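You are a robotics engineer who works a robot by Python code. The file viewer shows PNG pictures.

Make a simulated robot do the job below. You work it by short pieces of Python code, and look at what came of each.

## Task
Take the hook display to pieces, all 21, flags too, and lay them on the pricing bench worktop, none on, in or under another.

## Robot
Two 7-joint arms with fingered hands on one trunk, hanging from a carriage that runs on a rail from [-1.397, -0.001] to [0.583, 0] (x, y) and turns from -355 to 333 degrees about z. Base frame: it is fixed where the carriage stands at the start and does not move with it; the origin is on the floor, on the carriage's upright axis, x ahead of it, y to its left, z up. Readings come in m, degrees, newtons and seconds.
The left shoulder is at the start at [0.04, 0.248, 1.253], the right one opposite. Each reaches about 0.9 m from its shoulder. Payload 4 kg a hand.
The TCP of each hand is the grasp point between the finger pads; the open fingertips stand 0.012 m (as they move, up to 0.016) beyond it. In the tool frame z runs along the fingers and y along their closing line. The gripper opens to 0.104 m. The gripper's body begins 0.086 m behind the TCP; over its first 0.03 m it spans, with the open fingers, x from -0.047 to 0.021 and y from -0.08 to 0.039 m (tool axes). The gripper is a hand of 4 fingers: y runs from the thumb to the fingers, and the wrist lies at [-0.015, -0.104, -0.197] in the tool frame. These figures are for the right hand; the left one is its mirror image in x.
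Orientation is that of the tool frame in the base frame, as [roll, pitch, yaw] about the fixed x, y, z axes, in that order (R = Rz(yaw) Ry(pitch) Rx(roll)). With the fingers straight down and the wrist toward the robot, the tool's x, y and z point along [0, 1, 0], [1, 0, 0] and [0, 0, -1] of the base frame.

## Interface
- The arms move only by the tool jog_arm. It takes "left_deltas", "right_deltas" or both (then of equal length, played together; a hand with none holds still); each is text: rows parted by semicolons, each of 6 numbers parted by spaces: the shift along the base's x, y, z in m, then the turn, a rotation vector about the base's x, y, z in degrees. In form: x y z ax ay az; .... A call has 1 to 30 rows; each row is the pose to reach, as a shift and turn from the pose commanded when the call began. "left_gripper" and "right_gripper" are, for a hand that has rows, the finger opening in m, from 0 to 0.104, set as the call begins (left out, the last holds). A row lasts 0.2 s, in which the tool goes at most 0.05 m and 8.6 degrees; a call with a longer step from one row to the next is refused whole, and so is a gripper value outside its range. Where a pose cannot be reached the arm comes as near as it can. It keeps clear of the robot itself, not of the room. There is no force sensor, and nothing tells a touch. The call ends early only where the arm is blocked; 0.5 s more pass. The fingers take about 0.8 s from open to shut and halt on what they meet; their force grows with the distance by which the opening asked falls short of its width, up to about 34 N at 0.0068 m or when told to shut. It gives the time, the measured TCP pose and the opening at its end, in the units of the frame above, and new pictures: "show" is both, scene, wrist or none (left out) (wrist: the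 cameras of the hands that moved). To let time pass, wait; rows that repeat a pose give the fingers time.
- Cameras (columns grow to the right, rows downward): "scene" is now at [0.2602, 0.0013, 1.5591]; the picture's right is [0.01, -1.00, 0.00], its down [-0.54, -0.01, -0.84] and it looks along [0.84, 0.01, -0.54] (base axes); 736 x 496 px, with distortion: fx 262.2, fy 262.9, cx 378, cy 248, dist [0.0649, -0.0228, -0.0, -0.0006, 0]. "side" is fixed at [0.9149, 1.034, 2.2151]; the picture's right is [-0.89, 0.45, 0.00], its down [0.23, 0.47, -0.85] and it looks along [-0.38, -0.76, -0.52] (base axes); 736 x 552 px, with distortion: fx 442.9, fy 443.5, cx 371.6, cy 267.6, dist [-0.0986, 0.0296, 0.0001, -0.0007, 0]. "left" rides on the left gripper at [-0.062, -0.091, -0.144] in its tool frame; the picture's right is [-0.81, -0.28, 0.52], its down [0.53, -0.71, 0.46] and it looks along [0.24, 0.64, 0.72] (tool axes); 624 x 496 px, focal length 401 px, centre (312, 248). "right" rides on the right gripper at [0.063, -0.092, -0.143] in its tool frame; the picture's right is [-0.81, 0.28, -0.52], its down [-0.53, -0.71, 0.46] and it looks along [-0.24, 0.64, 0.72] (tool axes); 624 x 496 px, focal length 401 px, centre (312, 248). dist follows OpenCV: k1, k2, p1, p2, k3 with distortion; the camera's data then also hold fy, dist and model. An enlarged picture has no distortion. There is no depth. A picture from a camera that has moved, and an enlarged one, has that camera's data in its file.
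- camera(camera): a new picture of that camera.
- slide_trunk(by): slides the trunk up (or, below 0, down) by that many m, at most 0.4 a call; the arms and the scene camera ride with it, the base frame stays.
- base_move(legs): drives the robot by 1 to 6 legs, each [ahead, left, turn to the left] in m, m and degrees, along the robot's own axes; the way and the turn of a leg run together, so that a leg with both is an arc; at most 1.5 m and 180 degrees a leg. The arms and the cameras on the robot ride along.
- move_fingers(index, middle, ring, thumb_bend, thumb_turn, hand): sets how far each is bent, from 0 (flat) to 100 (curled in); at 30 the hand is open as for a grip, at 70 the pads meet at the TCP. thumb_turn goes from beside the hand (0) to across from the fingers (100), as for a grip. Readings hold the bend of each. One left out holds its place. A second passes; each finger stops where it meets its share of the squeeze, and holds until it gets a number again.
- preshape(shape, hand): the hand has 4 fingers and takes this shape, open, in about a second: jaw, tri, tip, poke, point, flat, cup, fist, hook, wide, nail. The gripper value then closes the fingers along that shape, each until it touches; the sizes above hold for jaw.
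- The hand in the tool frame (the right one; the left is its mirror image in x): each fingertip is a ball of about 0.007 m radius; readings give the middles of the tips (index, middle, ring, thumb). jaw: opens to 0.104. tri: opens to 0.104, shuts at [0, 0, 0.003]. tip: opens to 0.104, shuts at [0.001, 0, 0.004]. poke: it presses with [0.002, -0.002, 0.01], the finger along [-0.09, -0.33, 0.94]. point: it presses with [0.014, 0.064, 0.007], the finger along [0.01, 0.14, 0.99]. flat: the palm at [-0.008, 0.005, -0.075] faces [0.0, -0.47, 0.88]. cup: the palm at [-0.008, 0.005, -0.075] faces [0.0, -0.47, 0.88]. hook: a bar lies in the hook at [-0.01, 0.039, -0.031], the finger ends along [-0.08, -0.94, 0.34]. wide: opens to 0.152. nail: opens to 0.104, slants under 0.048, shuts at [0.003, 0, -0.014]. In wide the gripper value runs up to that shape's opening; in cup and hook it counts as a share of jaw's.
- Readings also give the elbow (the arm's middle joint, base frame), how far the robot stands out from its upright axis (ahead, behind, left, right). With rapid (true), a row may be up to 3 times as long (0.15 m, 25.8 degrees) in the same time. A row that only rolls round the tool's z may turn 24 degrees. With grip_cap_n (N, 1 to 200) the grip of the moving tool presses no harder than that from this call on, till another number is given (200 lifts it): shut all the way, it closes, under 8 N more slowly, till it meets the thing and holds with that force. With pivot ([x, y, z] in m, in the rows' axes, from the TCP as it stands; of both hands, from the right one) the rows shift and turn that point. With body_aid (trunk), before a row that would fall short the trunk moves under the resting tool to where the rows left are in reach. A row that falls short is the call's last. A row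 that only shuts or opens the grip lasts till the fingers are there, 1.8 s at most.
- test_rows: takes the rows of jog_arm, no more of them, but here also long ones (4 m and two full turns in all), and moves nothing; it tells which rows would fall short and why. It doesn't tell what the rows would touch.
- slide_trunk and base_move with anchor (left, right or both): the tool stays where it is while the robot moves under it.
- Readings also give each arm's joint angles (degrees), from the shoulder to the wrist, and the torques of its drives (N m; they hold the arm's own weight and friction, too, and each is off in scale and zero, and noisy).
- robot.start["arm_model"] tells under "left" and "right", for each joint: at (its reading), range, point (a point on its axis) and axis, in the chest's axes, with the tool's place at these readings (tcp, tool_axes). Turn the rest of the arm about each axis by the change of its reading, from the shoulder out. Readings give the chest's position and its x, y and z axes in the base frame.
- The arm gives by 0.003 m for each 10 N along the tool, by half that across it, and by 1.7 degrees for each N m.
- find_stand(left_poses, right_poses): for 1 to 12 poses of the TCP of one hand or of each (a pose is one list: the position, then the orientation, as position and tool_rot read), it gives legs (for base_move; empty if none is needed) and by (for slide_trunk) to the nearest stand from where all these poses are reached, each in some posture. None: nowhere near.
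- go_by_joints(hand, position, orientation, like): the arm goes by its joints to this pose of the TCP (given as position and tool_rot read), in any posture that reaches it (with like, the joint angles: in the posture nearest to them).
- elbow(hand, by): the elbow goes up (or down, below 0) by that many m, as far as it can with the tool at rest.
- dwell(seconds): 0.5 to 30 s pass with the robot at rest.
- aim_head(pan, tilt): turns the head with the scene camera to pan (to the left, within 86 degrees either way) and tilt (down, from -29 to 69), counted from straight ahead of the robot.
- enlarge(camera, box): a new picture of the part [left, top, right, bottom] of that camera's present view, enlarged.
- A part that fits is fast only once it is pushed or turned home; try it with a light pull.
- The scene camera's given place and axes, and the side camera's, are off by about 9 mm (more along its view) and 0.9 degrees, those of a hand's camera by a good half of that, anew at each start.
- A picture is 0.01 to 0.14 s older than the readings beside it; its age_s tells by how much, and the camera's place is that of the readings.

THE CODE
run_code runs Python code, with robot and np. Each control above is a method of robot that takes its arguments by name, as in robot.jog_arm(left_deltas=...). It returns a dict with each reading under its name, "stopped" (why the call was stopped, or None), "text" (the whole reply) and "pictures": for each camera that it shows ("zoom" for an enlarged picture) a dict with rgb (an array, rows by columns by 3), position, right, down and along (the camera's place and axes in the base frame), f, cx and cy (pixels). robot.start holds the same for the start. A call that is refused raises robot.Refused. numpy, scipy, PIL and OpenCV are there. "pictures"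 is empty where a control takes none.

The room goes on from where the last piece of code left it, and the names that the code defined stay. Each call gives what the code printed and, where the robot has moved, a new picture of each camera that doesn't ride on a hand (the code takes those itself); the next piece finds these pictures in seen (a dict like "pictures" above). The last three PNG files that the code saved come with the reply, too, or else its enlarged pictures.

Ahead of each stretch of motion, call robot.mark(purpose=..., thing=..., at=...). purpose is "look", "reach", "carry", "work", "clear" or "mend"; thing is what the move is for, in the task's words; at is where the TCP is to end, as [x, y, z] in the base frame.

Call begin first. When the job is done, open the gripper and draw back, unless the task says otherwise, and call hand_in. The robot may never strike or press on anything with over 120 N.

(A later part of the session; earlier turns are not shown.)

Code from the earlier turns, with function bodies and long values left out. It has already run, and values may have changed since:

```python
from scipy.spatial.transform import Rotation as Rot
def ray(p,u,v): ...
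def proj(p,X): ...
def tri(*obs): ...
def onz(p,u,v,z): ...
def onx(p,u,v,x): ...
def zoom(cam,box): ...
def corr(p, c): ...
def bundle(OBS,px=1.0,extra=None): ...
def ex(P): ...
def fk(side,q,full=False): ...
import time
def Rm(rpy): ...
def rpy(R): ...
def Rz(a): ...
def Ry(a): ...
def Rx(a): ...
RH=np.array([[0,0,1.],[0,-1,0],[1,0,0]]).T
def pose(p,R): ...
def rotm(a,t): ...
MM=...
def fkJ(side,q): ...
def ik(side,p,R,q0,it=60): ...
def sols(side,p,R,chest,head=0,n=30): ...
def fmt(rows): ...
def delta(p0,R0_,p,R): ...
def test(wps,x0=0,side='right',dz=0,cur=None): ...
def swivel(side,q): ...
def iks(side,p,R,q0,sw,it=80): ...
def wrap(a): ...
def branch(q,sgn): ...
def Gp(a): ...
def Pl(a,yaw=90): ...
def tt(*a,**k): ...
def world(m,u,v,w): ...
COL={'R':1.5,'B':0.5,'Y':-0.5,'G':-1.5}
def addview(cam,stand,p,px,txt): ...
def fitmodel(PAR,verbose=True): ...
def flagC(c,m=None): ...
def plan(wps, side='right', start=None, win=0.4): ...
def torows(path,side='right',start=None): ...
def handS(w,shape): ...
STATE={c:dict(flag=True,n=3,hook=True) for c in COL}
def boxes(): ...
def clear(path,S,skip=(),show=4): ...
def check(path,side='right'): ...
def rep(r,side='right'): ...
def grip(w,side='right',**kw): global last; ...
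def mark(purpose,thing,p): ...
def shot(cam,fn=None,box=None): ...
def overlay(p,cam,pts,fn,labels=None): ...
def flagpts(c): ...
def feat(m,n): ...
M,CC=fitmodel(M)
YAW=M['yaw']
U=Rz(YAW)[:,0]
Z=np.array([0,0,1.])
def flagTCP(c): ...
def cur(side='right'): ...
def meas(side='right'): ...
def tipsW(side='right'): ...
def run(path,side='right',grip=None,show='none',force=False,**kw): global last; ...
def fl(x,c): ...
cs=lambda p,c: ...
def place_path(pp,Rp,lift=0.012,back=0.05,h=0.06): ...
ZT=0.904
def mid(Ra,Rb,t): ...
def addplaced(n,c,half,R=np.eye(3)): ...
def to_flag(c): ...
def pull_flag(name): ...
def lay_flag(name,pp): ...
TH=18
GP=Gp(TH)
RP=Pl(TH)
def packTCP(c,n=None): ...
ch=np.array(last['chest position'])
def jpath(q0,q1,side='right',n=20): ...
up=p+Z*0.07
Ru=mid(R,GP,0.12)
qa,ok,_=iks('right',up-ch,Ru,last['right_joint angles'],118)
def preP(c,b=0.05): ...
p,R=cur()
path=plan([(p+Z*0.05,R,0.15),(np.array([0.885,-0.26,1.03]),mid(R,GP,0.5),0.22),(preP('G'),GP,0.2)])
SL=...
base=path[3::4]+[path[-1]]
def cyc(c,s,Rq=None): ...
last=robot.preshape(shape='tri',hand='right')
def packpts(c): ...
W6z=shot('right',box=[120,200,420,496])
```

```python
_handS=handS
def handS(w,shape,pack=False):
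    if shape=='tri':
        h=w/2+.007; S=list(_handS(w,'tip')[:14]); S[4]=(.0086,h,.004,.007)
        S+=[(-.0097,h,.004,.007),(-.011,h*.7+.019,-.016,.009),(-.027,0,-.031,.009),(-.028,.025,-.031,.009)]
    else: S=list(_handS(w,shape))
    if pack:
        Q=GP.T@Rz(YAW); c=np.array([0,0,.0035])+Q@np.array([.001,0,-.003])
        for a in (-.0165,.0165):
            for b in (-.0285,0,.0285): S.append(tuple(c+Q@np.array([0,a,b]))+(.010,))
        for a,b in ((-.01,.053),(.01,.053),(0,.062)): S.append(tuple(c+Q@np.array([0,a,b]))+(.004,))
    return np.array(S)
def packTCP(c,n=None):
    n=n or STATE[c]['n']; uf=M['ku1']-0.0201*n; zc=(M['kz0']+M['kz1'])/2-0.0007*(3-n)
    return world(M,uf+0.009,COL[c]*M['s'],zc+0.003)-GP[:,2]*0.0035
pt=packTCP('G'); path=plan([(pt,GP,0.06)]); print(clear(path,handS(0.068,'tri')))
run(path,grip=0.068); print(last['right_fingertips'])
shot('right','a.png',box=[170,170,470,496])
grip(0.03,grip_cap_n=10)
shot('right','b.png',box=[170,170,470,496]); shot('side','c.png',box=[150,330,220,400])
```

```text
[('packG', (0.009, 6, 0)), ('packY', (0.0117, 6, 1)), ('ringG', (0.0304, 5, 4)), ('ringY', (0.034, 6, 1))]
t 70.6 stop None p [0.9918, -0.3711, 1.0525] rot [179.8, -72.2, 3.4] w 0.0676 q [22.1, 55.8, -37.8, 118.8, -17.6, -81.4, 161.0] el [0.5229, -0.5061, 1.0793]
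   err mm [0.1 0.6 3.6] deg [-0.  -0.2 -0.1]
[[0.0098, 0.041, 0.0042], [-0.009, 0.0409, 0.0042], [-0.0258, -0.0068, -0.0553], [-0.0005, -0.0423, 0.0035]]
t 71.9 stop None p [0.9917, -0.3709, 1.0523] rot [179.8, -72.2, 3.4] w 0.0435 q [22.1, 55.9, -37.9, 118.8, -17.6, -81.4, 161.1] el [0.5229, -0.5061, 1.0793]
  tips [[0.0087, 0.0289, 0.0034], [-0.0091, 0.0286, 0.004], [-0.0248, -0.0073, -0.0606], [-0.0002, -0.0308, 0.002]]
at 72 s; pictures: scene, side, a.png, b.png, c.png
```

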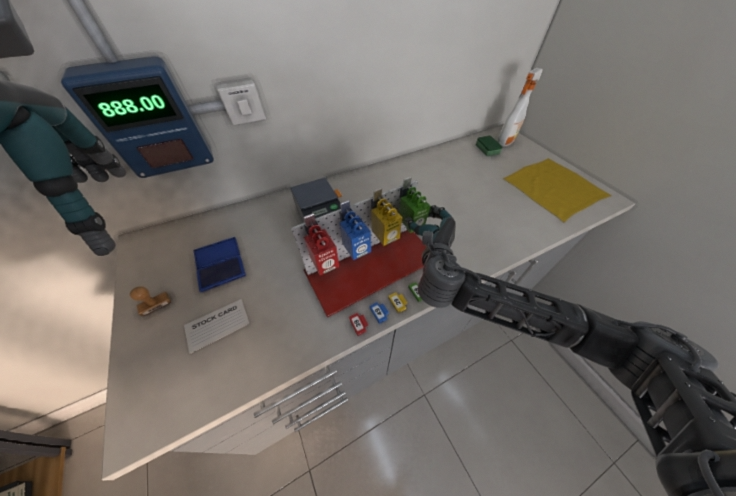

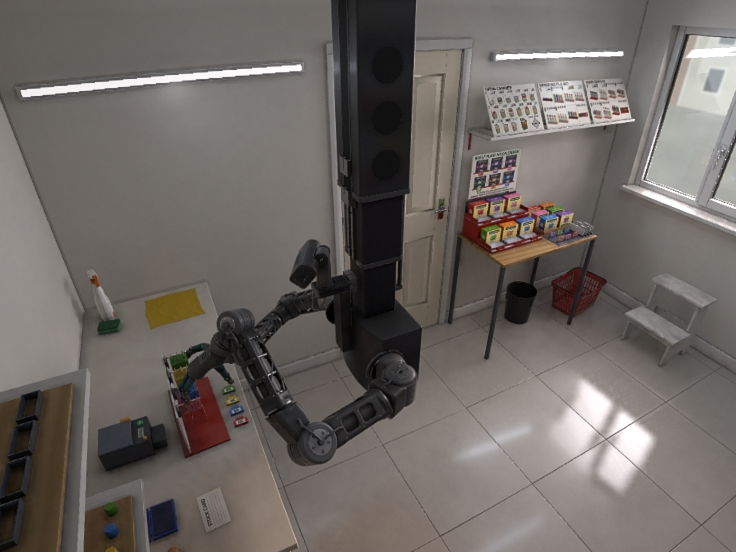

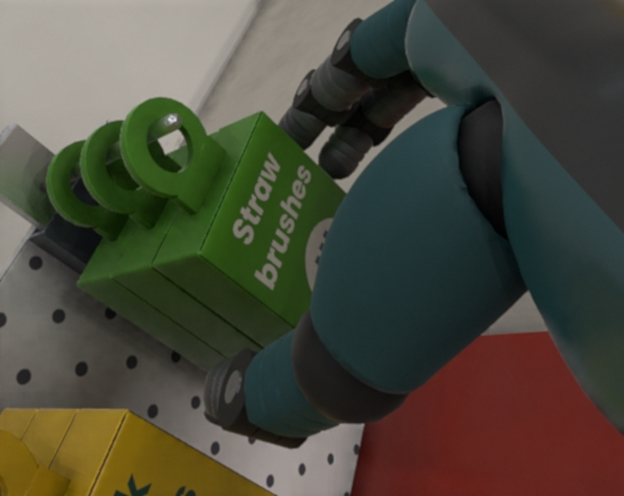

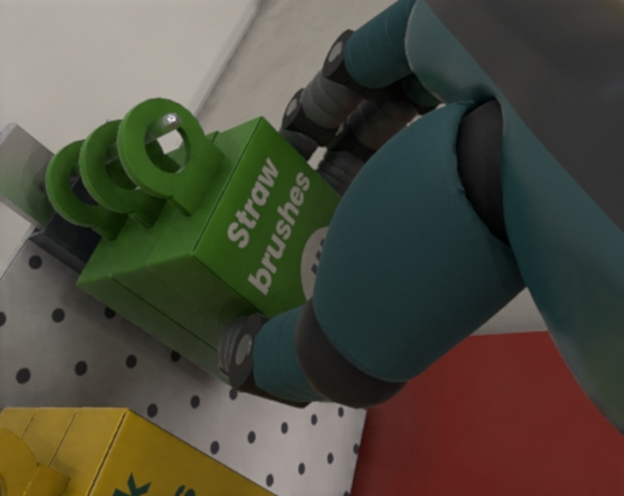

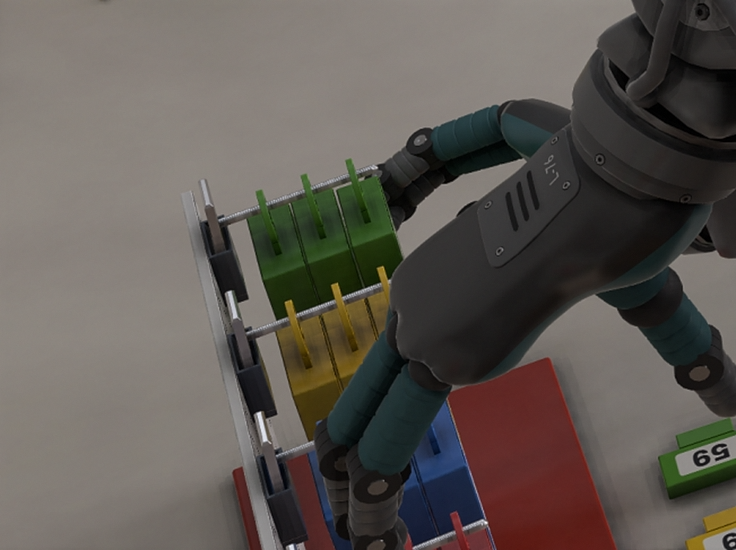

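```python
def off_wps(n):
    p,R=cur(); ez=np.clip(meas()[0][2]-p[2],-.003,.004); lift=0.0035+0.6*ez
    L=0.012+0.0201*(3-n)   # ring to rod tip
    return [(p+Z*lift-U*0.002,R,0.03),(p+Z*(lift+0.045*L)-U*(L+0.012),R,0.07),(p+Z*(lift+0.045*L+0.001)-U*(L+0.03),R,0.12)]
w=off_wps(3); mark('work','green pack',w[-1][0])
run(plan(w)); STATE['G']['n']=2
W7=shot('right','b.png',box=[170,170,470,496]); shot('side','c.png',box=[150,330,220,400])
def pack_carry_wps(p,R,slot,Rq,zoff=0.0):
    pp=np.array([slot[0],slot[1],ZT+0.0148+zoff])
    if slot[1]<-0.45 and slot[0]>0.9:
        via=np.array([0.915,min(-0.47,0.5*(p[1]+pp[1])),1.03])
    elif slot[1]<-0.4: via=np.array([0.89,0.5*(p[1]+pp[1]),1.03])
    else: via=np.array([0.89,0.5*(p[1]+pp[1]),1.03])
    d1=np.linalg.norm(via-p); d2=np.linalg.norm(pp+Z*.05-via)
    return [(via,mid(R,Rq,np.clip(d1/(d1+d2),.4,.7)),0.22),(pp+Z*0.05,Rq,0.22),(pp+Z*0.012,Rq,0.1),(pp,Rq,0.04)]
path=plan(pack_carry_wps(*cur(),SL['G'][0],RP)); print(len(path),check(path),clear(path,handS(0.047,'tri',True),show=6))
```

```text
t 73.6 stop None p [0.9488, -0.3738, 1.0567] rot [179.8, -72.2, 3.4] w 0.0435 q [6.4, 52.8, -23.1, 127.1, -21.7, -81.3, 155.0] el [0.4815, -0.4999, 1.0505]
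   err mm [-1.   0.3  0.7] deg [-0.  -0.2 -0.1]
21 row 18, 19, 20, 21 (row 18: joint 1, 5 at its end (1 is at the shoulder); short by 0.015 m and 0.0 degrees; another posture of the arm reaches the last pose; with body_aid the robot looks for a place from which the rows are in reach) [('table', (0.0005, 20, 18)), ('rodG', (0.0285, 0, 25)), ('packG', (0.0431, 0, 20)), ('packY', (0.045, 0, 0)), ('ringG', (0.0518, 0, 23)), ('ringY', (0.0642, 0, 0))]
at 74 s; pictures: scene, side, b.png, c.png
```

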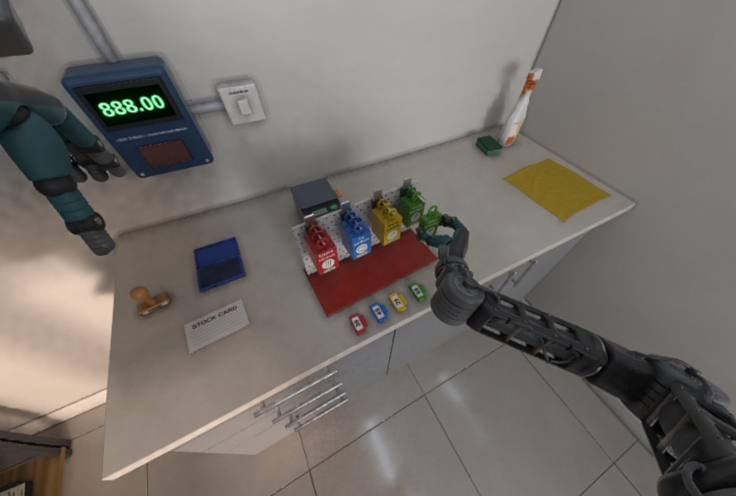

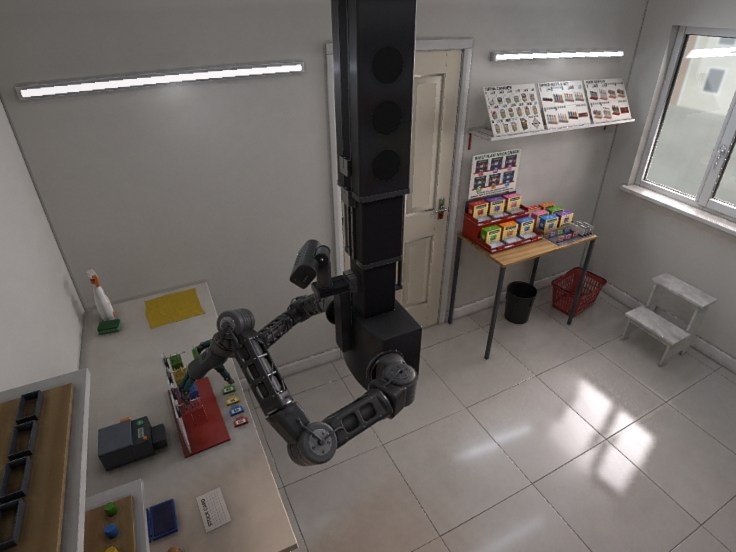

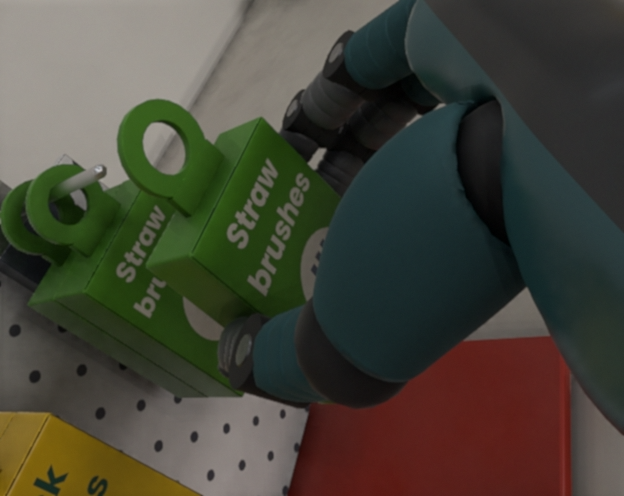

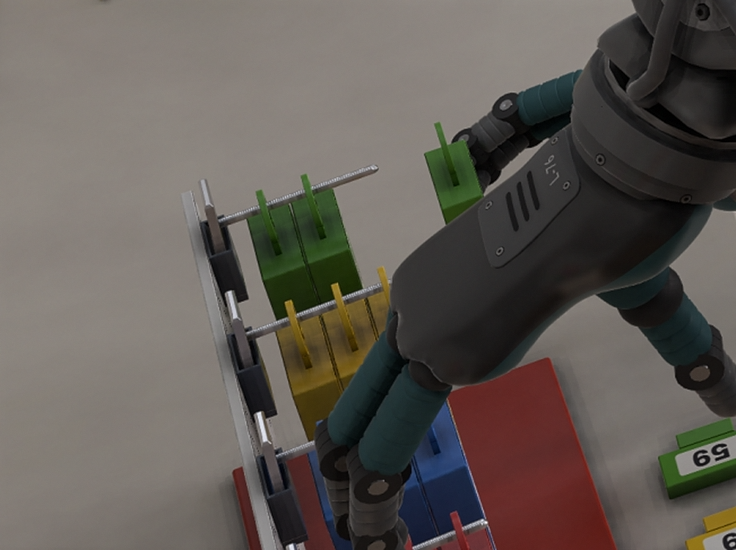

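```python
def simq(path,q0=None,side='right',sub=4,start=None):
    q=np.array(q0 if q0 is not None else last[side+'_joint angles'],float); out=[]; rg=MM[side]['rg']
    prev=start or cur(side)
    for p,R in path:
        for t in np.linspace(0,1,sub+1)[1:]:
            pi=prev[0]*(1-t)+p*t; Ri=mid(prev[1],R,t)
            for k in range(3):
                pos,Rt,J,pts=fkJ(side,q); e=np.r_[pi-ch-pos,0.3*Rot.from_matrix(Ri@Rt.T).as_rotvec()]; J=J.copy(); J[3:]*=.3
                Jp=J.T@np.linalg.inv(J@J.T+1e-5*np.eye(6)); dq=np.degrees(Jp@e)
                if k==0:
                    g=np.clip(20-(q-rg[:,0]),0,None)-np.clip(20-(rg[:,1]-q),0,None); dq+=(np.eye(7)-Jp@J)@g*0.08
                q=q+dq
        out.append(q.copy()); prev=(p,R)
    return np.array(out)
qs=simq(path); print(qs[::2].round(0))
p,R=cur(); slot=SL['G'][0]; pp=np.array([*slot,ZT+0.0148])
for psi in (90,70):
  Rq=Pl(TH,psi)
  for via,t in (([0.915,-0.58,1.03],.5),([0.96,-0.58,1.03],.3),([0.97,-0.58,1.02],.5),([0.97,-0.55,1.0],.7),([0.94,-0.50,1.02],.7)):
    pa=plan([(np.array(via),mid(R,Rq,t),.22),(pp+Z*.05,Rq,.22),(pp+Z*.012,Rq,.1),(pp,Rq,.04)]); qs=simq(pa)
    print(psi,via,t,len(pa),check(pa)[:40],qs[-1].round(0),'max q2',qs[:,1].max().round(),'min q1',qs[:,0].min().round(),clear(pa[:-3],handS(.047,'tri',True),show=1))
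```

```text
[[  5.  55. -22. 127. -20. -80. 154.]
 [ -6.  72. -12. 127.  -9. -69. 153.]
 [-37.  75.  21. 124.   1. -53. 137.]
 [-49.  72.  38. 118.  16. -41. 109.]
 [-57.  75.  49. 108.  36. -33.  78.]
 [-60.  81.  50.  95.  58. -29.  46.]
 [-58.  90.  45.  80.  81. -28.  14.]
 [-63. 101.  40.  63. 108. -27. -19.]
 [-77. 110.  43.  47. 129. -29. -43.]
 [-83. 113.  42.  43. 139. -26. -50.]
 [-84. 114.  40.  42. 145. -25. -53.]]
90 [0.915, -0.58, 1.03] 0.5 21 row 18, 19, 20, 21 (row 18: joint 1, 5 a [-84. 114.  40.  42. 145. -25. -53.] max q2 114.0 min q1 -84.0 [('table', (0.0216, 17, 18))]
90 [0.96, -0.58, 1.03] 0.3 21 ok [-83. 115.  38.  42. 147. -25. -54.] max q2 115.0 min q1 -83.0 [('table', (0.0222, 17, 18))]
90 [0.97, -0.58, 1.02] 0.5 21 ok [-76. 121.  13.  42.   1.  23. 110.] max q2 121.0 min q1 -76.0 [('table', (0.0216, 17, 18))]
90 [0.97, -0.55, 1.0] 0.7 22 ok [ 41.  62. -26.  42.  71. -46. -41.] max q2 89.0 min q1 -1.0 [('table', (0.0216, 18, 18))]
90 [0.94, -0.5, 1.02] 0.7 23 ok [-75. 129.  -7.  42.  36.  25.  93.] max q2 132.0 min q1 -75.0 [('table', (0.022, 19, 18))]
70 [0.915, -0.58, 1.03] 0.5 19 ok [-77. 118.  29.  47. 110. -23.   2.] max q2 118.0 min q1 -77.0 [('table', (0.0231, 15, 18))]
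70 [0.96, -0.58, 1.03] 0.3 20 ok [-76. 119.  26.  48. 113. -22.   2.] max q2 119.0 min q1 -76.0 [('table', (0.0224, 16, 18))]
70 [0.97, -0.58, 1.02] 0.5 19 ok [ 40.  62. -28.  47.  49. -48.  -6.] max q2 90.0 min q1 -5.0 [('table', (0.0231, 15, 18))]
70 [0.97, -0.55, 1.0] 0.7 21 ok [ 42.  63. -32.  47.  51. -48.  -5.] max q2 81.0 min q1 3.0 [('table', (0.0217, 17, 18))]
70 [0.94, -0.5, 1.02] 0.7 22 ok [ 40.  62. -28.  47.  49. -48.  -6.] max q2 84.0 min q1 3.0 [('table', (0.0221, 18, 18))]
at 74 s; pictures: scene, side
```

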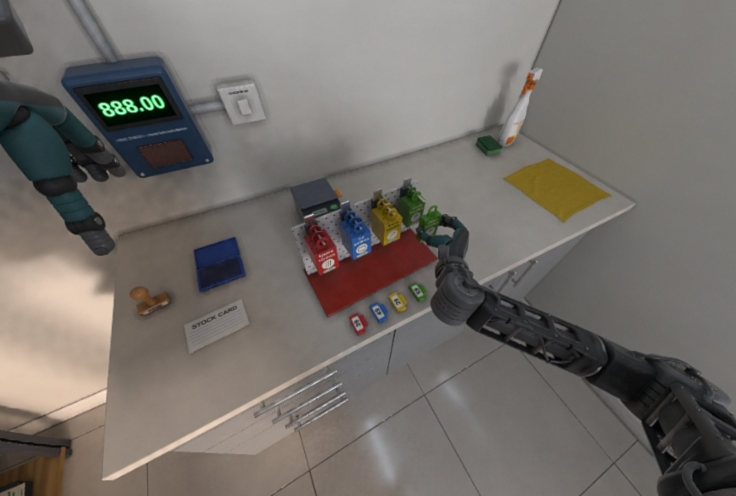

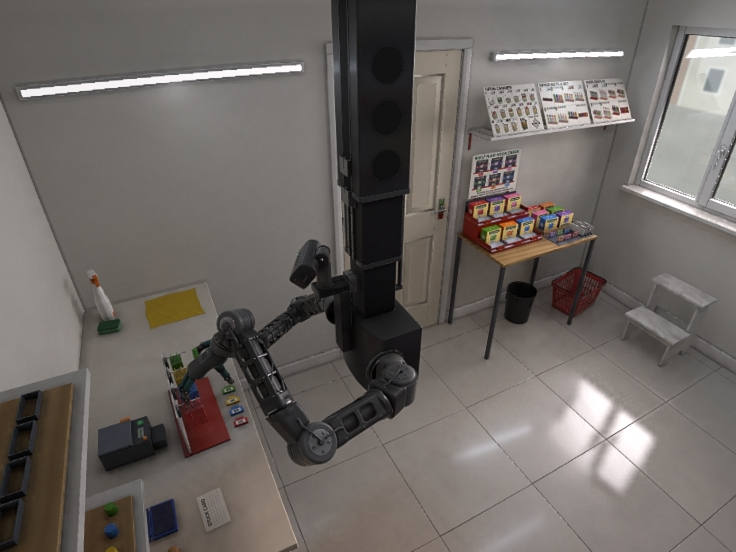

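```python
def RO(phi,psi): return Rz(psi)@Ry(phi)@RH
def qcost(qs,q0):
    rg=MM['right']['rg']; mg=np.minimum(qs-rg[:,0],rg[:,1]-qs).min()
    L=np.abs(np.diff(np.vstack([q0,qs]),axis=0))
    return 0.4*max(0,qs[:,1].max()-65)+0.6*max(0,8-mg)+0.3*max(0,35-np.abs(qs[:,5]).min())+(L@[2,2,1.5,1.5,1,1,.5]).sum()/60+0.3*max(0,-qs[:,0].min()-10)
def search(make,x0,sig,S,cut,q0=None,start=None,n=70,need=0.022,skip=('table',)):
    q0=np.array(last['right_joint angles']) if q0 is None else q0
    def f(x):
        pa=make(x)
        if len(pa)>30: return 1e3,pa,None,None
        cl=clear(pa[cut[0]:len(pa)-cut[1]],S,skip=skip,show=1)[0]; tb=dict(clear(pa[cut[0]:len(pa)-cut[1]],S,show=99))['table'][0]
        qs=simq(pa,q0,sub=2,start=start)
        return 0.8*len(pa)+qcost(qs,q0)+1500*max(0,need-cl[1][0])+1500*max(0,0.015-tb),pa,qs,cl
    x=np.array(x0,float); best=f(x); rg_=np.random.default_rng(1); s=1.
    for i in range(n):
        y=x+np.array(sig)*s*rg_.normal(size=len(x)); r=f(y)
        if r[0]<best[0]: x,best=y,r
        if i%20==19: s*=0.7
    print('via',x.round(3),'cost %.1f'%best[0],'rows',len(best[1]),'clear',best[3],'q end',best[2][-1].round(0),'max q2',best[2][:,1].max().round())
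    return best[1],x,best[2]
def carry_maker(slot,psi,pre=[],zoff=0.0,start=None):
    pp=np.array([slot[0],slot[1],ZT+0.0148+zoff]); Rq=Pl(TH,psi)
    return lambda x:plan(pre+[(x[:3],RO(x[3],x[4]),.22),(pp+Z*.05,Rq,.22),(pp+Z*.012,Rq,.1),(pp,Rq,.04)],start=start)
t0=time.time(); res={}
for psi in (90,70):
    res[psi]=search(carry_maker(SL['G'][0],psi),[0.95,-0.5,1.0,85,35],[.02,.03,.02,10,10],handS(.047,'tri',True),(0,3))
    print(check(res[psi][0]),time.time()-t0)
```

```text
via [ 0.957 -0.512  0.995 79.362 31.306] cost 31.2 rows 22 clear ('rodG', (0.0224, 1, 25)) q end [ 41.  63. -27.  42.  72. -46. -41.] max q2 76.0
ok 15.6420738697052
via [ 0.951 -0.558  0.947 82.293 18.483] cost 26.8 rows 21 clear ('rodG', (0.0247, 1, 25)) q end [ 42.  63. -32.  47.  51. -48.  -5.] max q2 70.0
ok 31.80819272994995
at 74 s; pictures: scene, side
```

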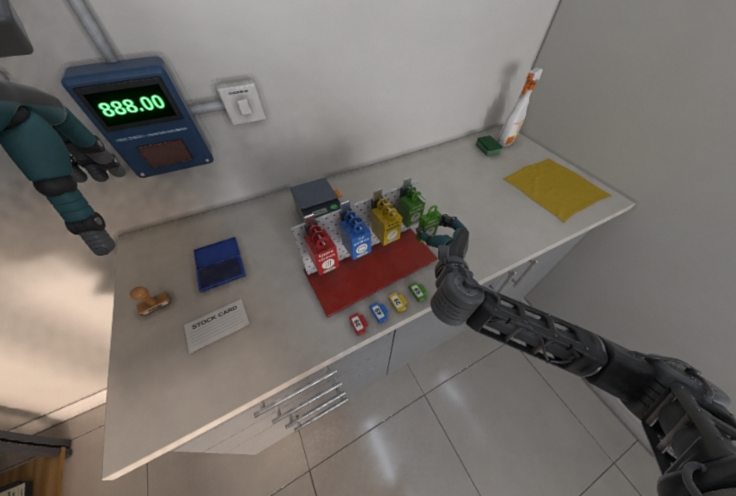

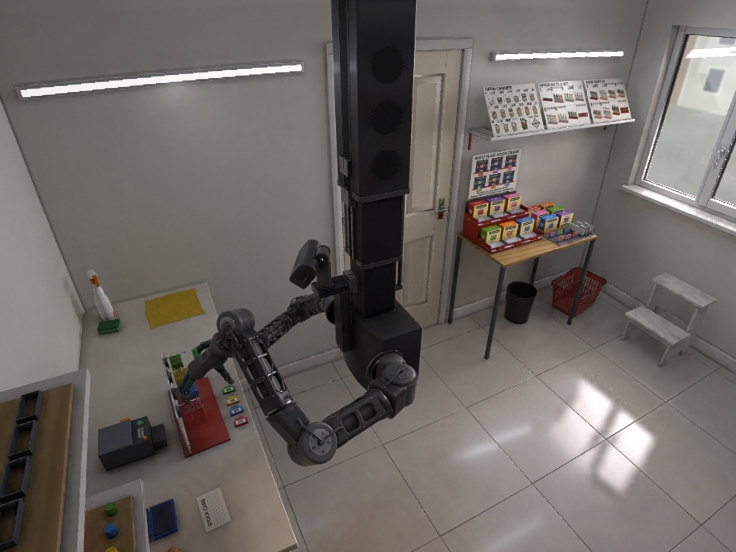

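```python
path=res[90][0]; mark('carry','green pack',path[-1][0]); run(path)
def look_at(cam,p,fn,h=50):
    pic=robot.camera(camera=cam)['pictures'][cam]; uv=proj(cs(pic,cam),p); H,Wd=pic['rgb'].shape[:2]
    u=float(np.clip(uv[0],h,Wd-h)); v=float(np.clip(uv[1],h,H-h)); return shot(cam,fn,box=[u-h,v-h,u+h,v+h])
shot('right','a.png',box=[170,170,470,496]); look_at('side',path[-1][0],'b.png',35); look_at('scene',path[-1][0],'c.png',35)
print(tipsW(),last['right_joint torques'])
```

```text
t 78.3 stop None p [0.9447, -0.7841, 0.9209] rot [-179.7, 17.8, 89.8] w 0.0435 q [41.7, 61.6, -25.4, 41.1, 70.0, -47.1, -41.3] el [0.5576, -0.5272, 1.1485]
   err mm [-0.3 -0.1  2.1] deg [ 0.2  0.3 -0.3]
[[ 0.9736 -0.777   0.9149]
 [ 0.9725 -0.7935  0.9198]
 [ 0.9406 -0.7877  0.9919]
 [ 0.9139 -0.7847  0.9192]] [11.25, 14.28, 4.71, 4.61, 0.1, 0.77, 0.12]
at 78 s; pictures: scene, side, a.png, b.png, c.png
```

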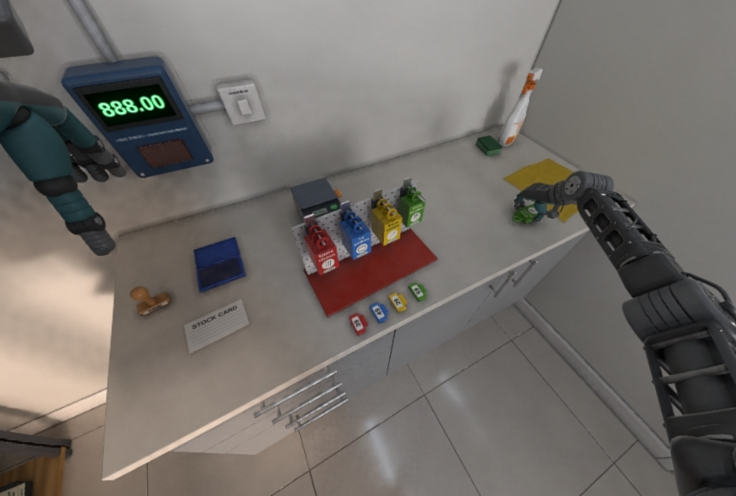

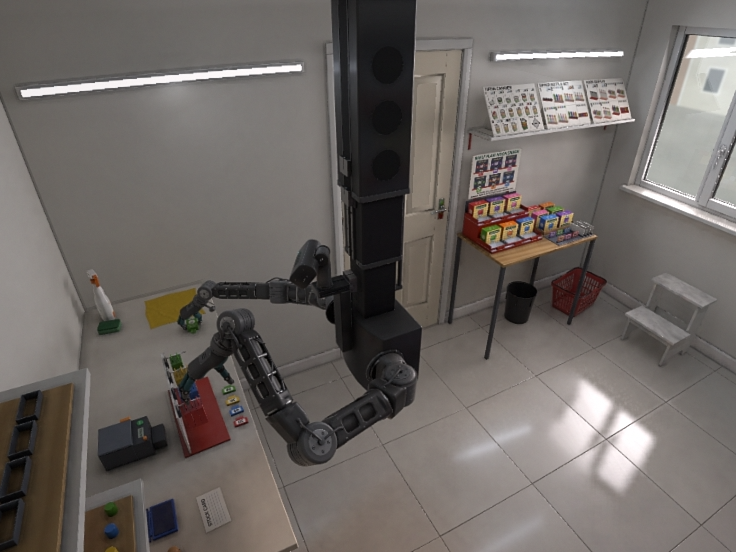

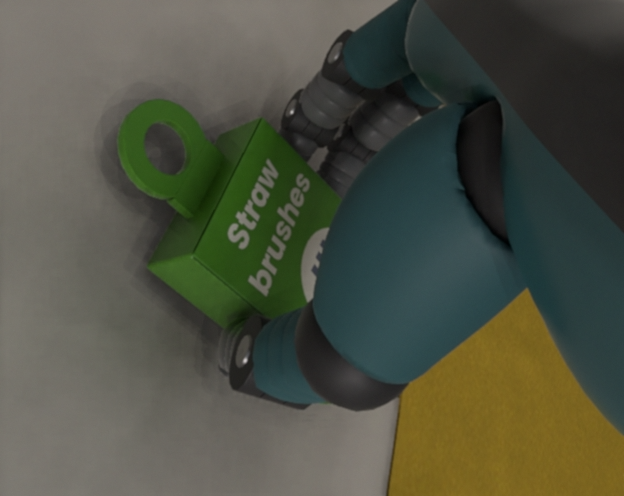

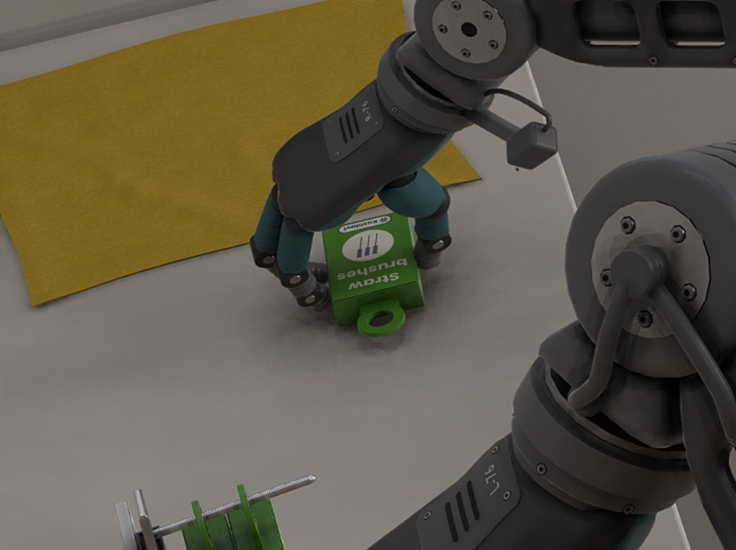

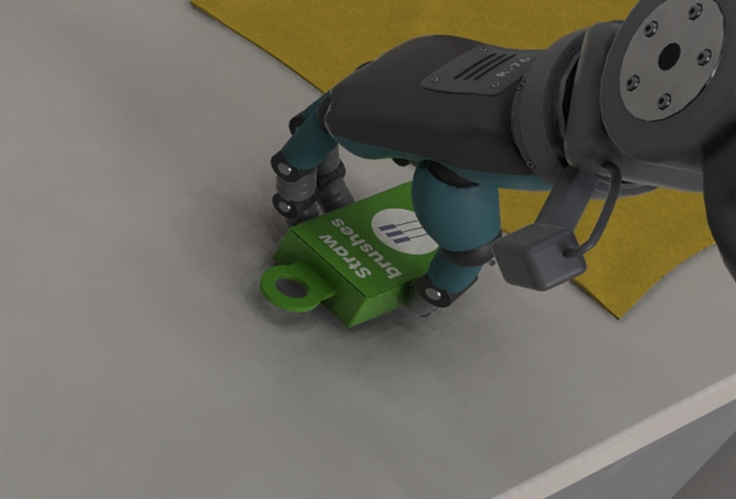

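```python
mark('clear','green pack',cur()[0]); grip(0.062)
Wd_=shot('right','a.png',box=[170,170,470,496])
def add_pack(name,slot,psi=90):
    t=Rz(psi)[:,0]; c=np.array([slot[0],slot[1],ZT+.01]); addplaced(name,c+t*0.009,[.052,.0245,.01],Rz(psi))
add_pack('G3',SL['G'][0])
def reach_maker(c,start=None,n=None):
    p,R=start or cur(); pt=packTCP(c,n); L=0.0201*(3-(n or STATE[c]['n']))
    return lambda x:plan([(p+Z*0.045,R,.15),(x[:3],RO(x[3],x[4]),.22),(pt-U*(0.045+L*.5)+Z*.001,GP,.2),(pt-U*0.015,GP,.12),(pt,GP,.06)],start=start)
path,x,qs=search(reach_maker('Y'),[0.93,-0.5,1.0,79,31],[.02,.03,.02,10,10],handS(.066,'tri'),(3,5))
print(check(path),clear(path[3:],handS(.066,'tri')))
```

```text
t 79.6 stop None p [0.9447, -0.7842, 0.9211] rot [-179.7, 17.9, 89.8] w 0.0626 q [41.7, 61.6, -25.4, 41.2, 70.0, -47.1, -41.3] el [0.5576, -0.5272, 1.1485]
  tips [[0.0081, 0.0377, 0.0045], [-0.0091, 0.038, 0.0037], [-0.0251, -0.0073, -0.0568], [0.0002, -0.0403, 0.0032]]
via [ 1.006 -0.592  0.936 73.146 47.103] cost 29.2 rows 22 clear ('G3', (0.0221, 1, 0)) q end [ 12.  27. -26. 119. -37. -82. 141.] max q2 67.0
ok [('packY', (0.008, 18, 0)), ('packB', (0.0121, 18, 1)), ('packG', (0.0159, 18, 4)), ('G3', (0.0221, 1, 0))]
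at 80 s; pictures: scene, side, a.png
```

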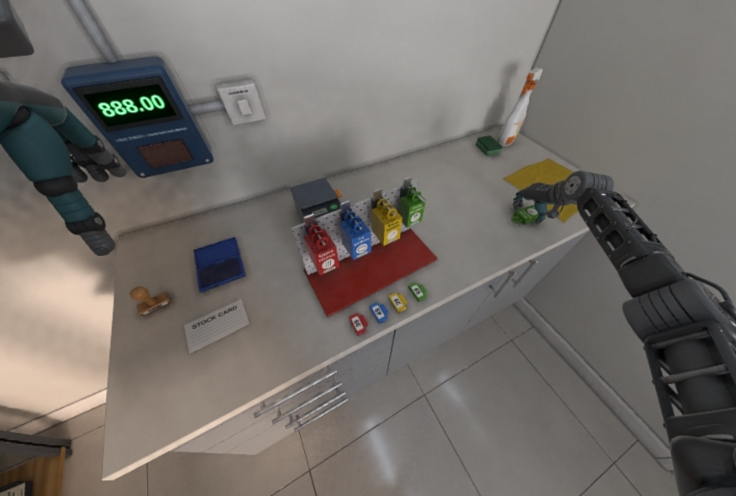

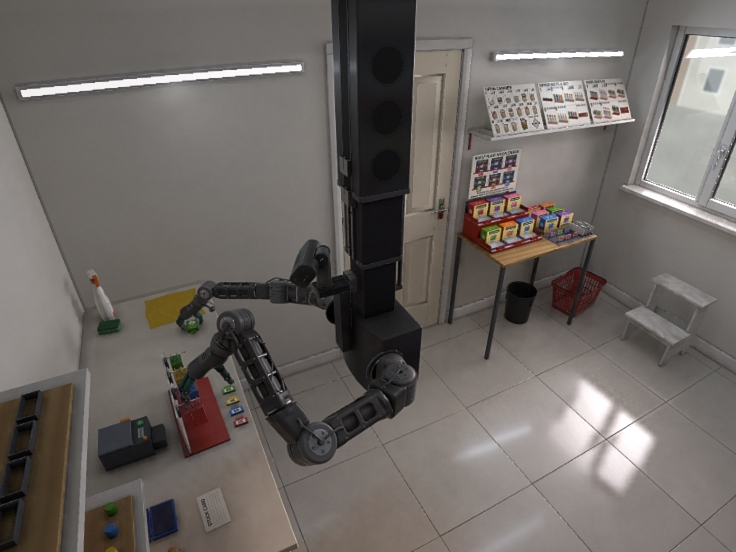

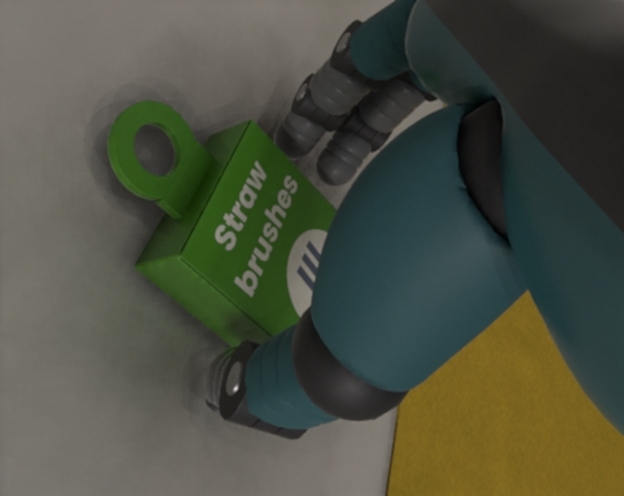

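```python
def search(make,x0,sig,S,cut,q0=None,start=None,n=80,need=0.022,skip=('table',),zmin=0.985):
    q0=np.array(last['right_joint angles']) if q0 is None else q0
    def f(x):
        pa=make(x)
        if len(pa)>30: return 1e3+len(pa),pa,None,None
        al=clear(pa[cut[0]:len(pa)-cut[1]],S,show=99); cl=[a for a in al if a[0] not in skip][0]; tb=dict(al)['table'][0]
        qs=simq(pa,q0,sub=2,start=start); Lp=np.linalg.norm(np.diff([a[0] for a in pa],axis=0),axis=1).sum()
        return 0.8*len(pa)+20*Lp+qcost(qs,q0)+1500*max(0,need-cl[1][0])+1500*max(0,0.015-tb),pa,qs,cl
    x=np.array(x0,float); best=f(x); rg_=np.random.default_rng(1); s=1.
    for i in range(n):
        y=x+np.array(sig)*s*rg_.normal(size=len(x)); y[2]=max(y[2],zmin); r=f(y)
        if r[0]<best[0]: x,best=y,r
        if i%20==19: s*=0.7
    print('via',x.round(3),'cost %.1f'%best[0],'rows',len(best[1]),'clear',best[3],'q end',best[2][-1].round(0),'max q2',best[2][:,1].max().round())
    return best[1],x,best[2]
NAME={'G':'green','Y':'yellow','B':'blue','R':'red'}
SG=[.02,.03,.02,10,10]
def reach_pack(c,x0=None):
    p,R=cur(); pt=packTCP(c)
    if x0 is None: x0=[0.93,-0.5,1.0,79,31] if p[1]<-0.52 else [0.89,.5*(p[1]+pt[1]),1.01,65,45]
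    path,x,qs=search(reach_maker(c),x0,SG,handS(.066,'tri'),(3,6))
    cl=clear(path[3:],handS(.066,'tri')); print(cl); assert cl[0][1][0]>0.004
    mark('reach',NAME[c]+' pack',pt); run(path,grip=0.066)
def grip_pack():
    grip(0.03,grip_cap_n=10); assert 0.04<last['right_gripper_width']<0.052
reach_pack('Y')
shot('right','a.png',box=[170,170,470,496])
```

```text
via [ 1.018 -0.587  0.985 79.504 41.463] cost 40.2 rows 22 clear ('packG', (0.0232, 12, 4)) q end [ 16.  33. -31. 119. -34. -85. 145.] max q2 67.0
[('packY', (0.008, 18, 0)), ('packB', (0.0121, 18, 1)), ('packG', (0.0159, 18, 4)), ('ringY', (0.0299, 18, 4))]
t 84.5 stop None p [0.9874, -0.2846, 1.0495] rot [-179.7, -72.2, 3.2] w 0.0653 q [17.6, 34.4, -33.2, 119.0, -32.3, -86.0, 147.0] el [0.5366, -0.4191, 0.995]
   err mm [0.6 1.3 0.6] deg [ 0.1 -0.2  0.2]
at 84 s; pictures: scene, side, a.png
```

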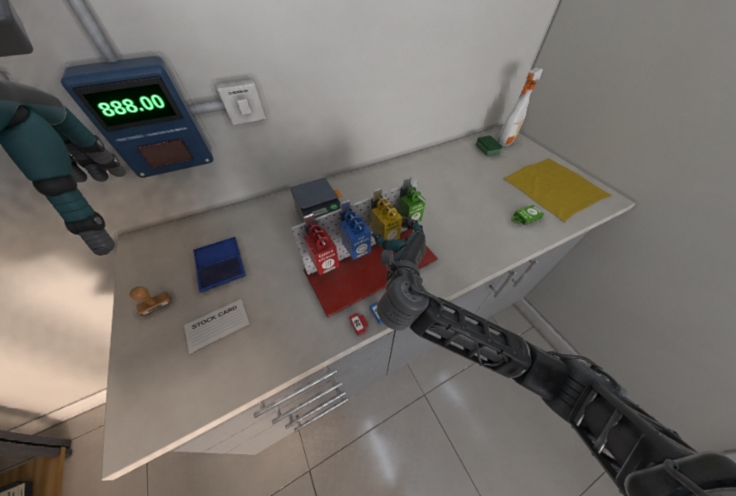

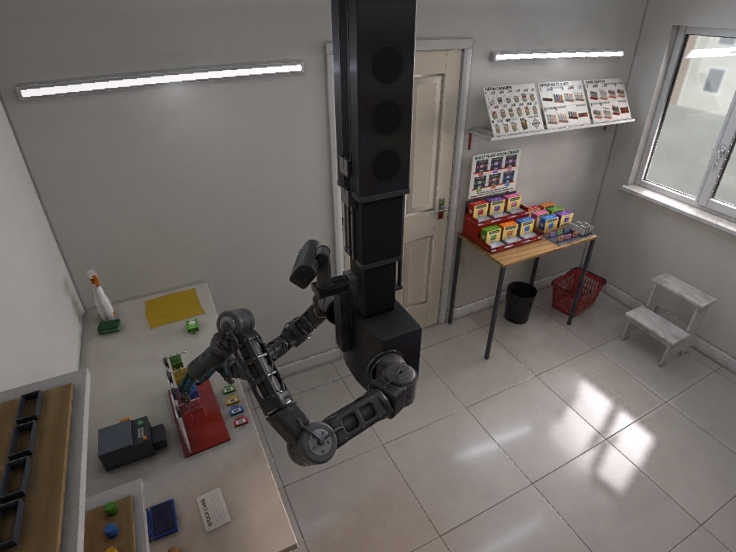

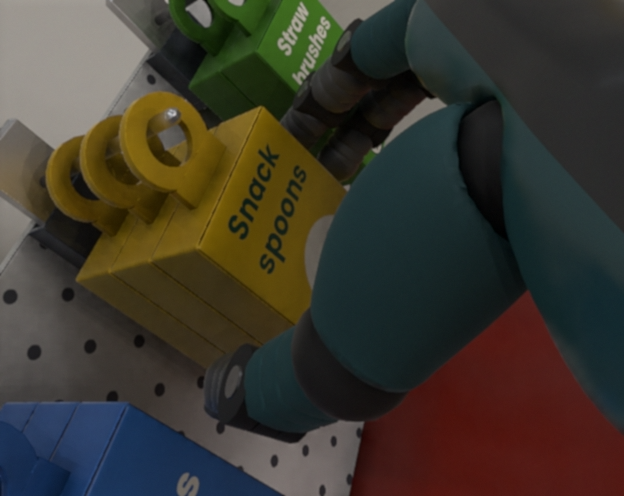

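```python
def carry_pack(c,slot,psi=90,x0=None,go=True):
    n=STATE[c]['n']; p,R=cur(); w=off_wps(n); L=0.012+0.0201*(3-n); STATE[c]['n']=n-1
    if x0 is None: x0=[0.93,-0.5,1.0,79,31] if slot[1]<-0.52 else [0.89,.5*(p[1]+slot[1]),1.01,65,45]
    mk=carry_maker(slot,psi,pre=w,zoff=-0.002); pa=mk(np.array(x0,float))
    k=next(i for i,a in enumerate(pa) if -(a[0]-p)@U>L+0.02)
    try:
        path,x,qs=search(mk,x0,SG,handS(.047,'tri',True),(k+1,4),need=0.02)
        ring=R.T@(Z*0.052)
        print('ring way',[(Rz(YAW).T@(a[0]+a[1]@ring-p-R@ring)*1000).round(1).tolist() for a in path[:k+2]])
        cl=clear(path[k+1:],handS(.047,'tri',True),skip=('table',)); print(cl); assert cl[0][1][0]>0.004
        c_=check(path); assert c_=='ok',c_
    except Exception:
        STATE[c]['n']=n; raise
    if not go: STATE[c]['n']=n; return path
    mark('carry',NAME[c]+' pack',path[-1][0]); run(path)
    assert 0.04<last['right_gripper_width']<0.052
    shot('right','a.png',box=[170,170,470,496])
    return path
def release_pack(c,slot,psi=90):
    mark('clear',NAME[c]+' pack',cur()[0]); grip(0.062); add_pack(c+str(STATE[c]['n']+1),slot,psi)
    shot('right','b.png',box=[170,170,470,496])
grip_pack()
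carry_pack('Y',SL['Y'][0])
```

```text
t 85.8 stop None p [0.9872, -0.2849, 1.0494] rot [-179.7, -72.2, 3.2] w 0.0442 q [17.6, 34.4, -33.2, 119.1, -32.3, -86.0, 147.0] el [0.5366, -0.4191, 0.995]
  tips [[0.0096, 0.0283, 0.0044], [-0.0088, 0.0283, 0.0047], [-0.0243, -0.0073, -0.0606], [0.0001, -0.0306, 0.0028]]
via [ 0.945 -0.472  0.985 82.405 34.4  ] cost 39.0 rows 25 clear ('packG', (0.021, 5, 26)) q end [ 43.  57. -32.  55.  54. -49. -17.] max q2 66.0
ring way [[-1.1, 0.0, 1.3], [-7.6, -0.0, 3.1], [-21.2, -0.0, 4.4], [-33.6, -4.7, 3.0], [-37.0, -17.7, -2.4]]
[('packG', (0.021, 5, 26)), ('rodY', (0.0242, 0, 25)), ('rodG', (0.0268, 3, 26)), ('G3', (0.0313, 20, 21))]
t 91.2 stop None p [1.0202, -0.6647, 0.9169] rot [-179.9, 17.5, 89.9] w 0.0434 q [43.0, 55.7, -30.7, 54.8, 53.5, -49.4, -17.5] el [0.5827, -0.5055, 1.1278]
   err mm [0.2 2.3 0.1] deg [ 0.5  0.1 -0.1]
at 91 s; pictures: scene, side, a.png
```

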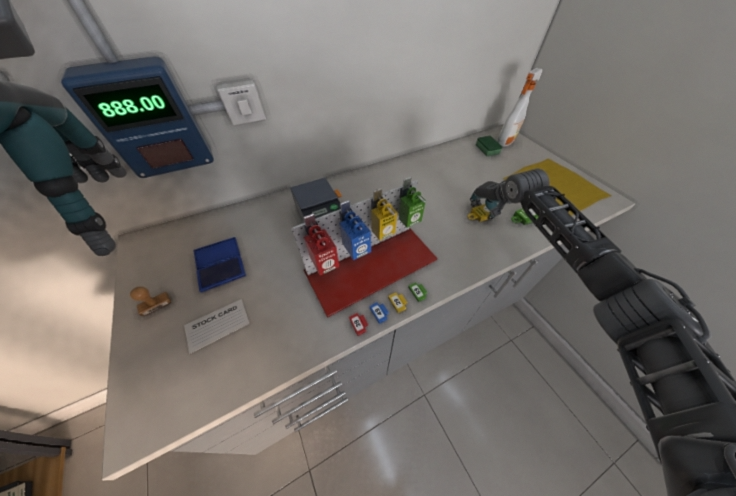

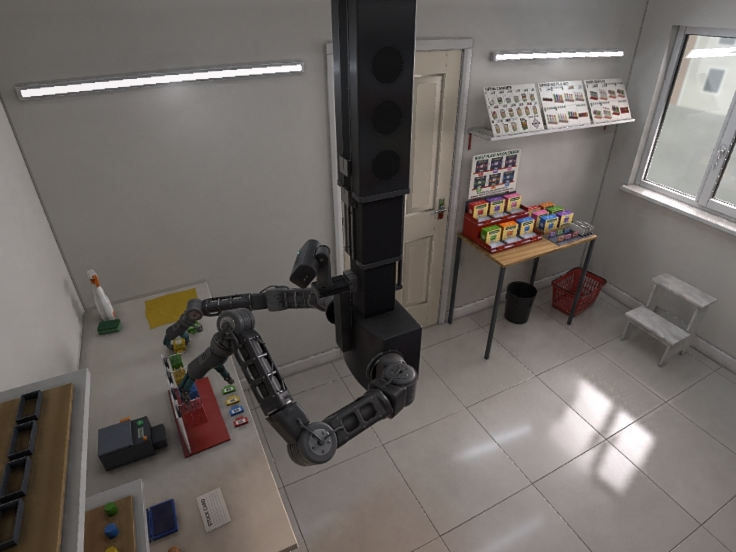

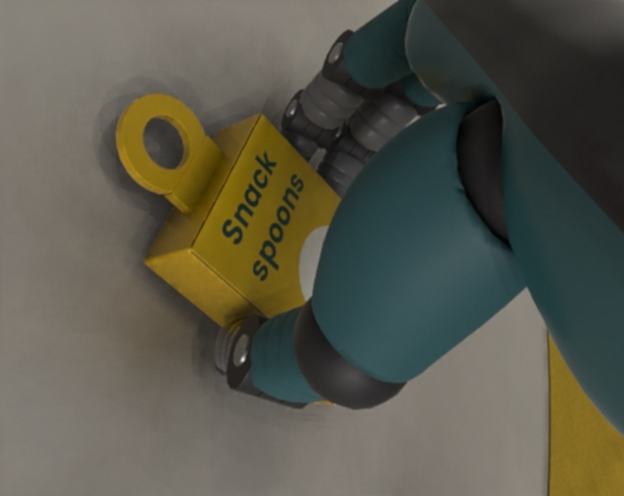

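```python
release_pack('Y',SL['Y'][0])
reach_pack('B')
shot('right','c.png',box=[170,170,470,496])
```

```text
t 92.5 stop None p [1.0203, -0.6648, 0.9174] rot [-179.9, 17.6, 89.9] w 0.0623 q [43.0, 55.7, -30.7, 54.8, 53.5, -49.4, -17.5] el [0.5827, -0.5055, 1.1278]
  tips [[0.0095, 0.0382, 0.0038], [-0.008, 0.0373, 0.0037], [-0.0253, -0.0074, -0.0566], [0.0007, -0.0394, 0.0023]]
via [ 0.973 -0.524  0.985 87.529 34.664] cost 38.6 rows 23 clear ('packG', (0.0258, 11, 4)) q end [ 23.  24. -43. 116. -40. -94. 146.] max q2 62.0
[('packB', (0.008, 19, 0)), ('packR', (0.0121, 19, 1)), ('packY', (0.0159, 19, 4)), ('packG', (0.0258, 11, 4))]
t 97.6 stop None p [0.9809, -0.2001, 1.0503] rot [179.9, -72.1, 3.5] w 0.0659 q [23.9, 25.3, -44.1, 115.9, -39.1, -94.6, 147.2] el [0.5695, -0.3679, 0.9872]
   err mm [-0.9 -0.   1.4] deg [-0.  -0.1  0.1]
at 98 s; pictures: scene, side, b.png, c.png
```

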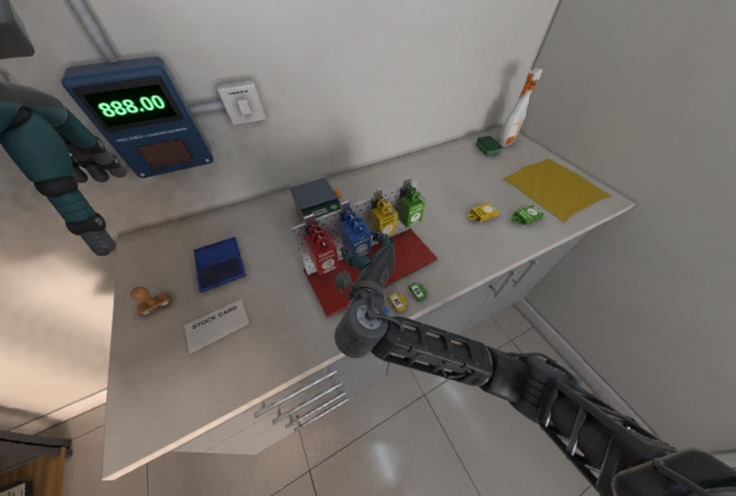

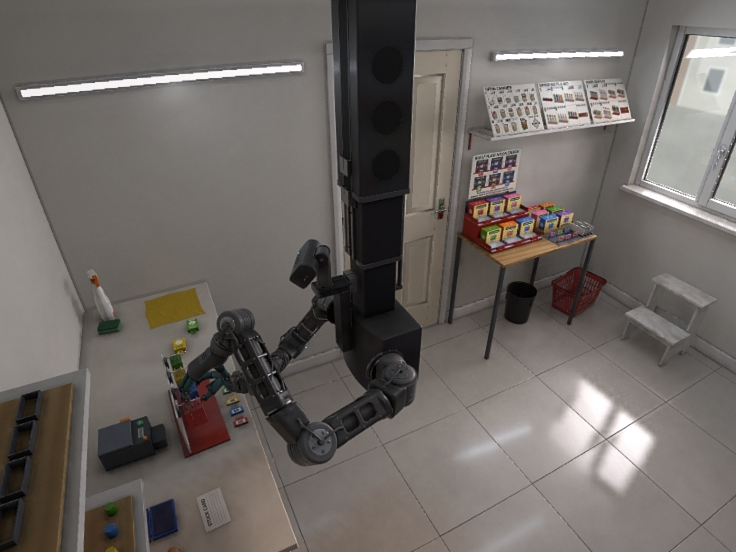

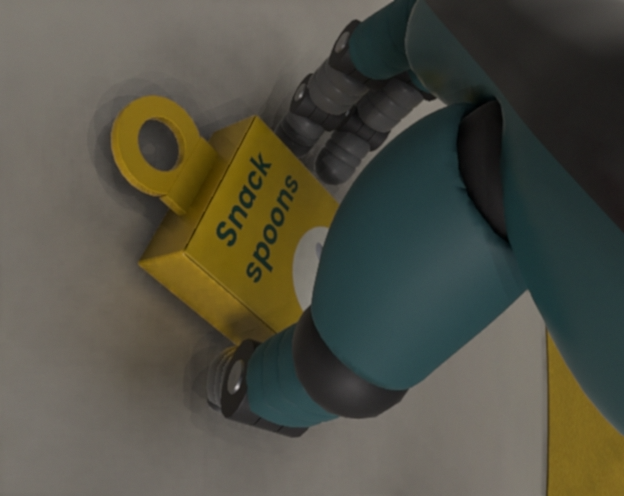

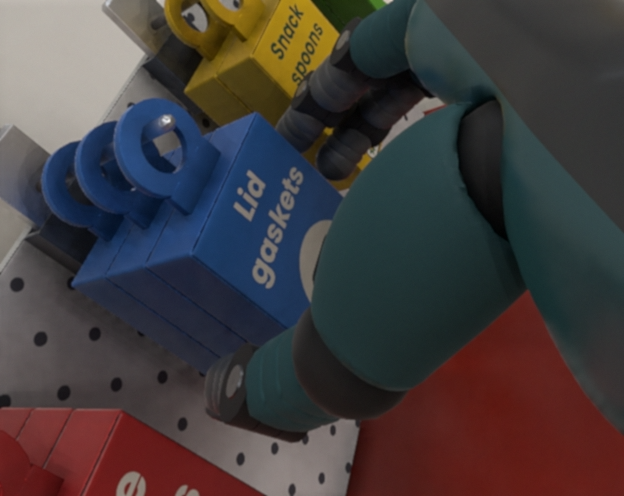

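```python
ZT=0.9035
grip_pack()
carry_pack('B',SL['B'][0])
```

```text
t 98.9 stop None p [0.9813, -0.1994, 1.0507] rot [-179.8, -72.1, 3.1] w 0.0434 q [24.0, 25.2, -44.2, 115.8, -39.2, -94.6, 147.2] el [0.5725, -0.3666, 0.9864]
  tips [[0.0086, 0.0291, 0.0043], [-0.0096, 0.0284, 0.0045], [-0.0244, -0.0071, -0.0603], [-0.0006, -0.0314, 0.0027]]
via [ 0.94  -0.432  0.985 70.887 12.372] cost 38.2 rows 26 clear ('packG', (0.0201, 5, 26)) q end [ 36.  58. -34.  77.  42. -56.   7.] max q2 61.0
ring way [[-0.9, 0.0, 1.4], [-6.6, 0.0, 3.6], [-19.1, 0.0, 5.1], [-32.6, -6.6, 3.6], [-37.2, -27.9, -2.9]]
[('Y3', (0.0134, 19, 18)), ('packG', (0.0201, 5, 26)), ('rodY', (0.0221, 2, 26)), ('rodG', (0.0245, 11, 13))]
t 104.6 stop None p [1.0196, -0.5493, 0.917] rot [-180.0, 17.9, 89.9] w 0.0429 q [34.8, 55.7, -30.2, 77.4, 39.9, -57.5, 5.3] el [0.5596, -0.5081, 1.1076]
   err mm [-0.4  0.7  0.7] deg [ 0.1 -0.  -0.1]
at 105 s; pictures: scene, side, a.png
```

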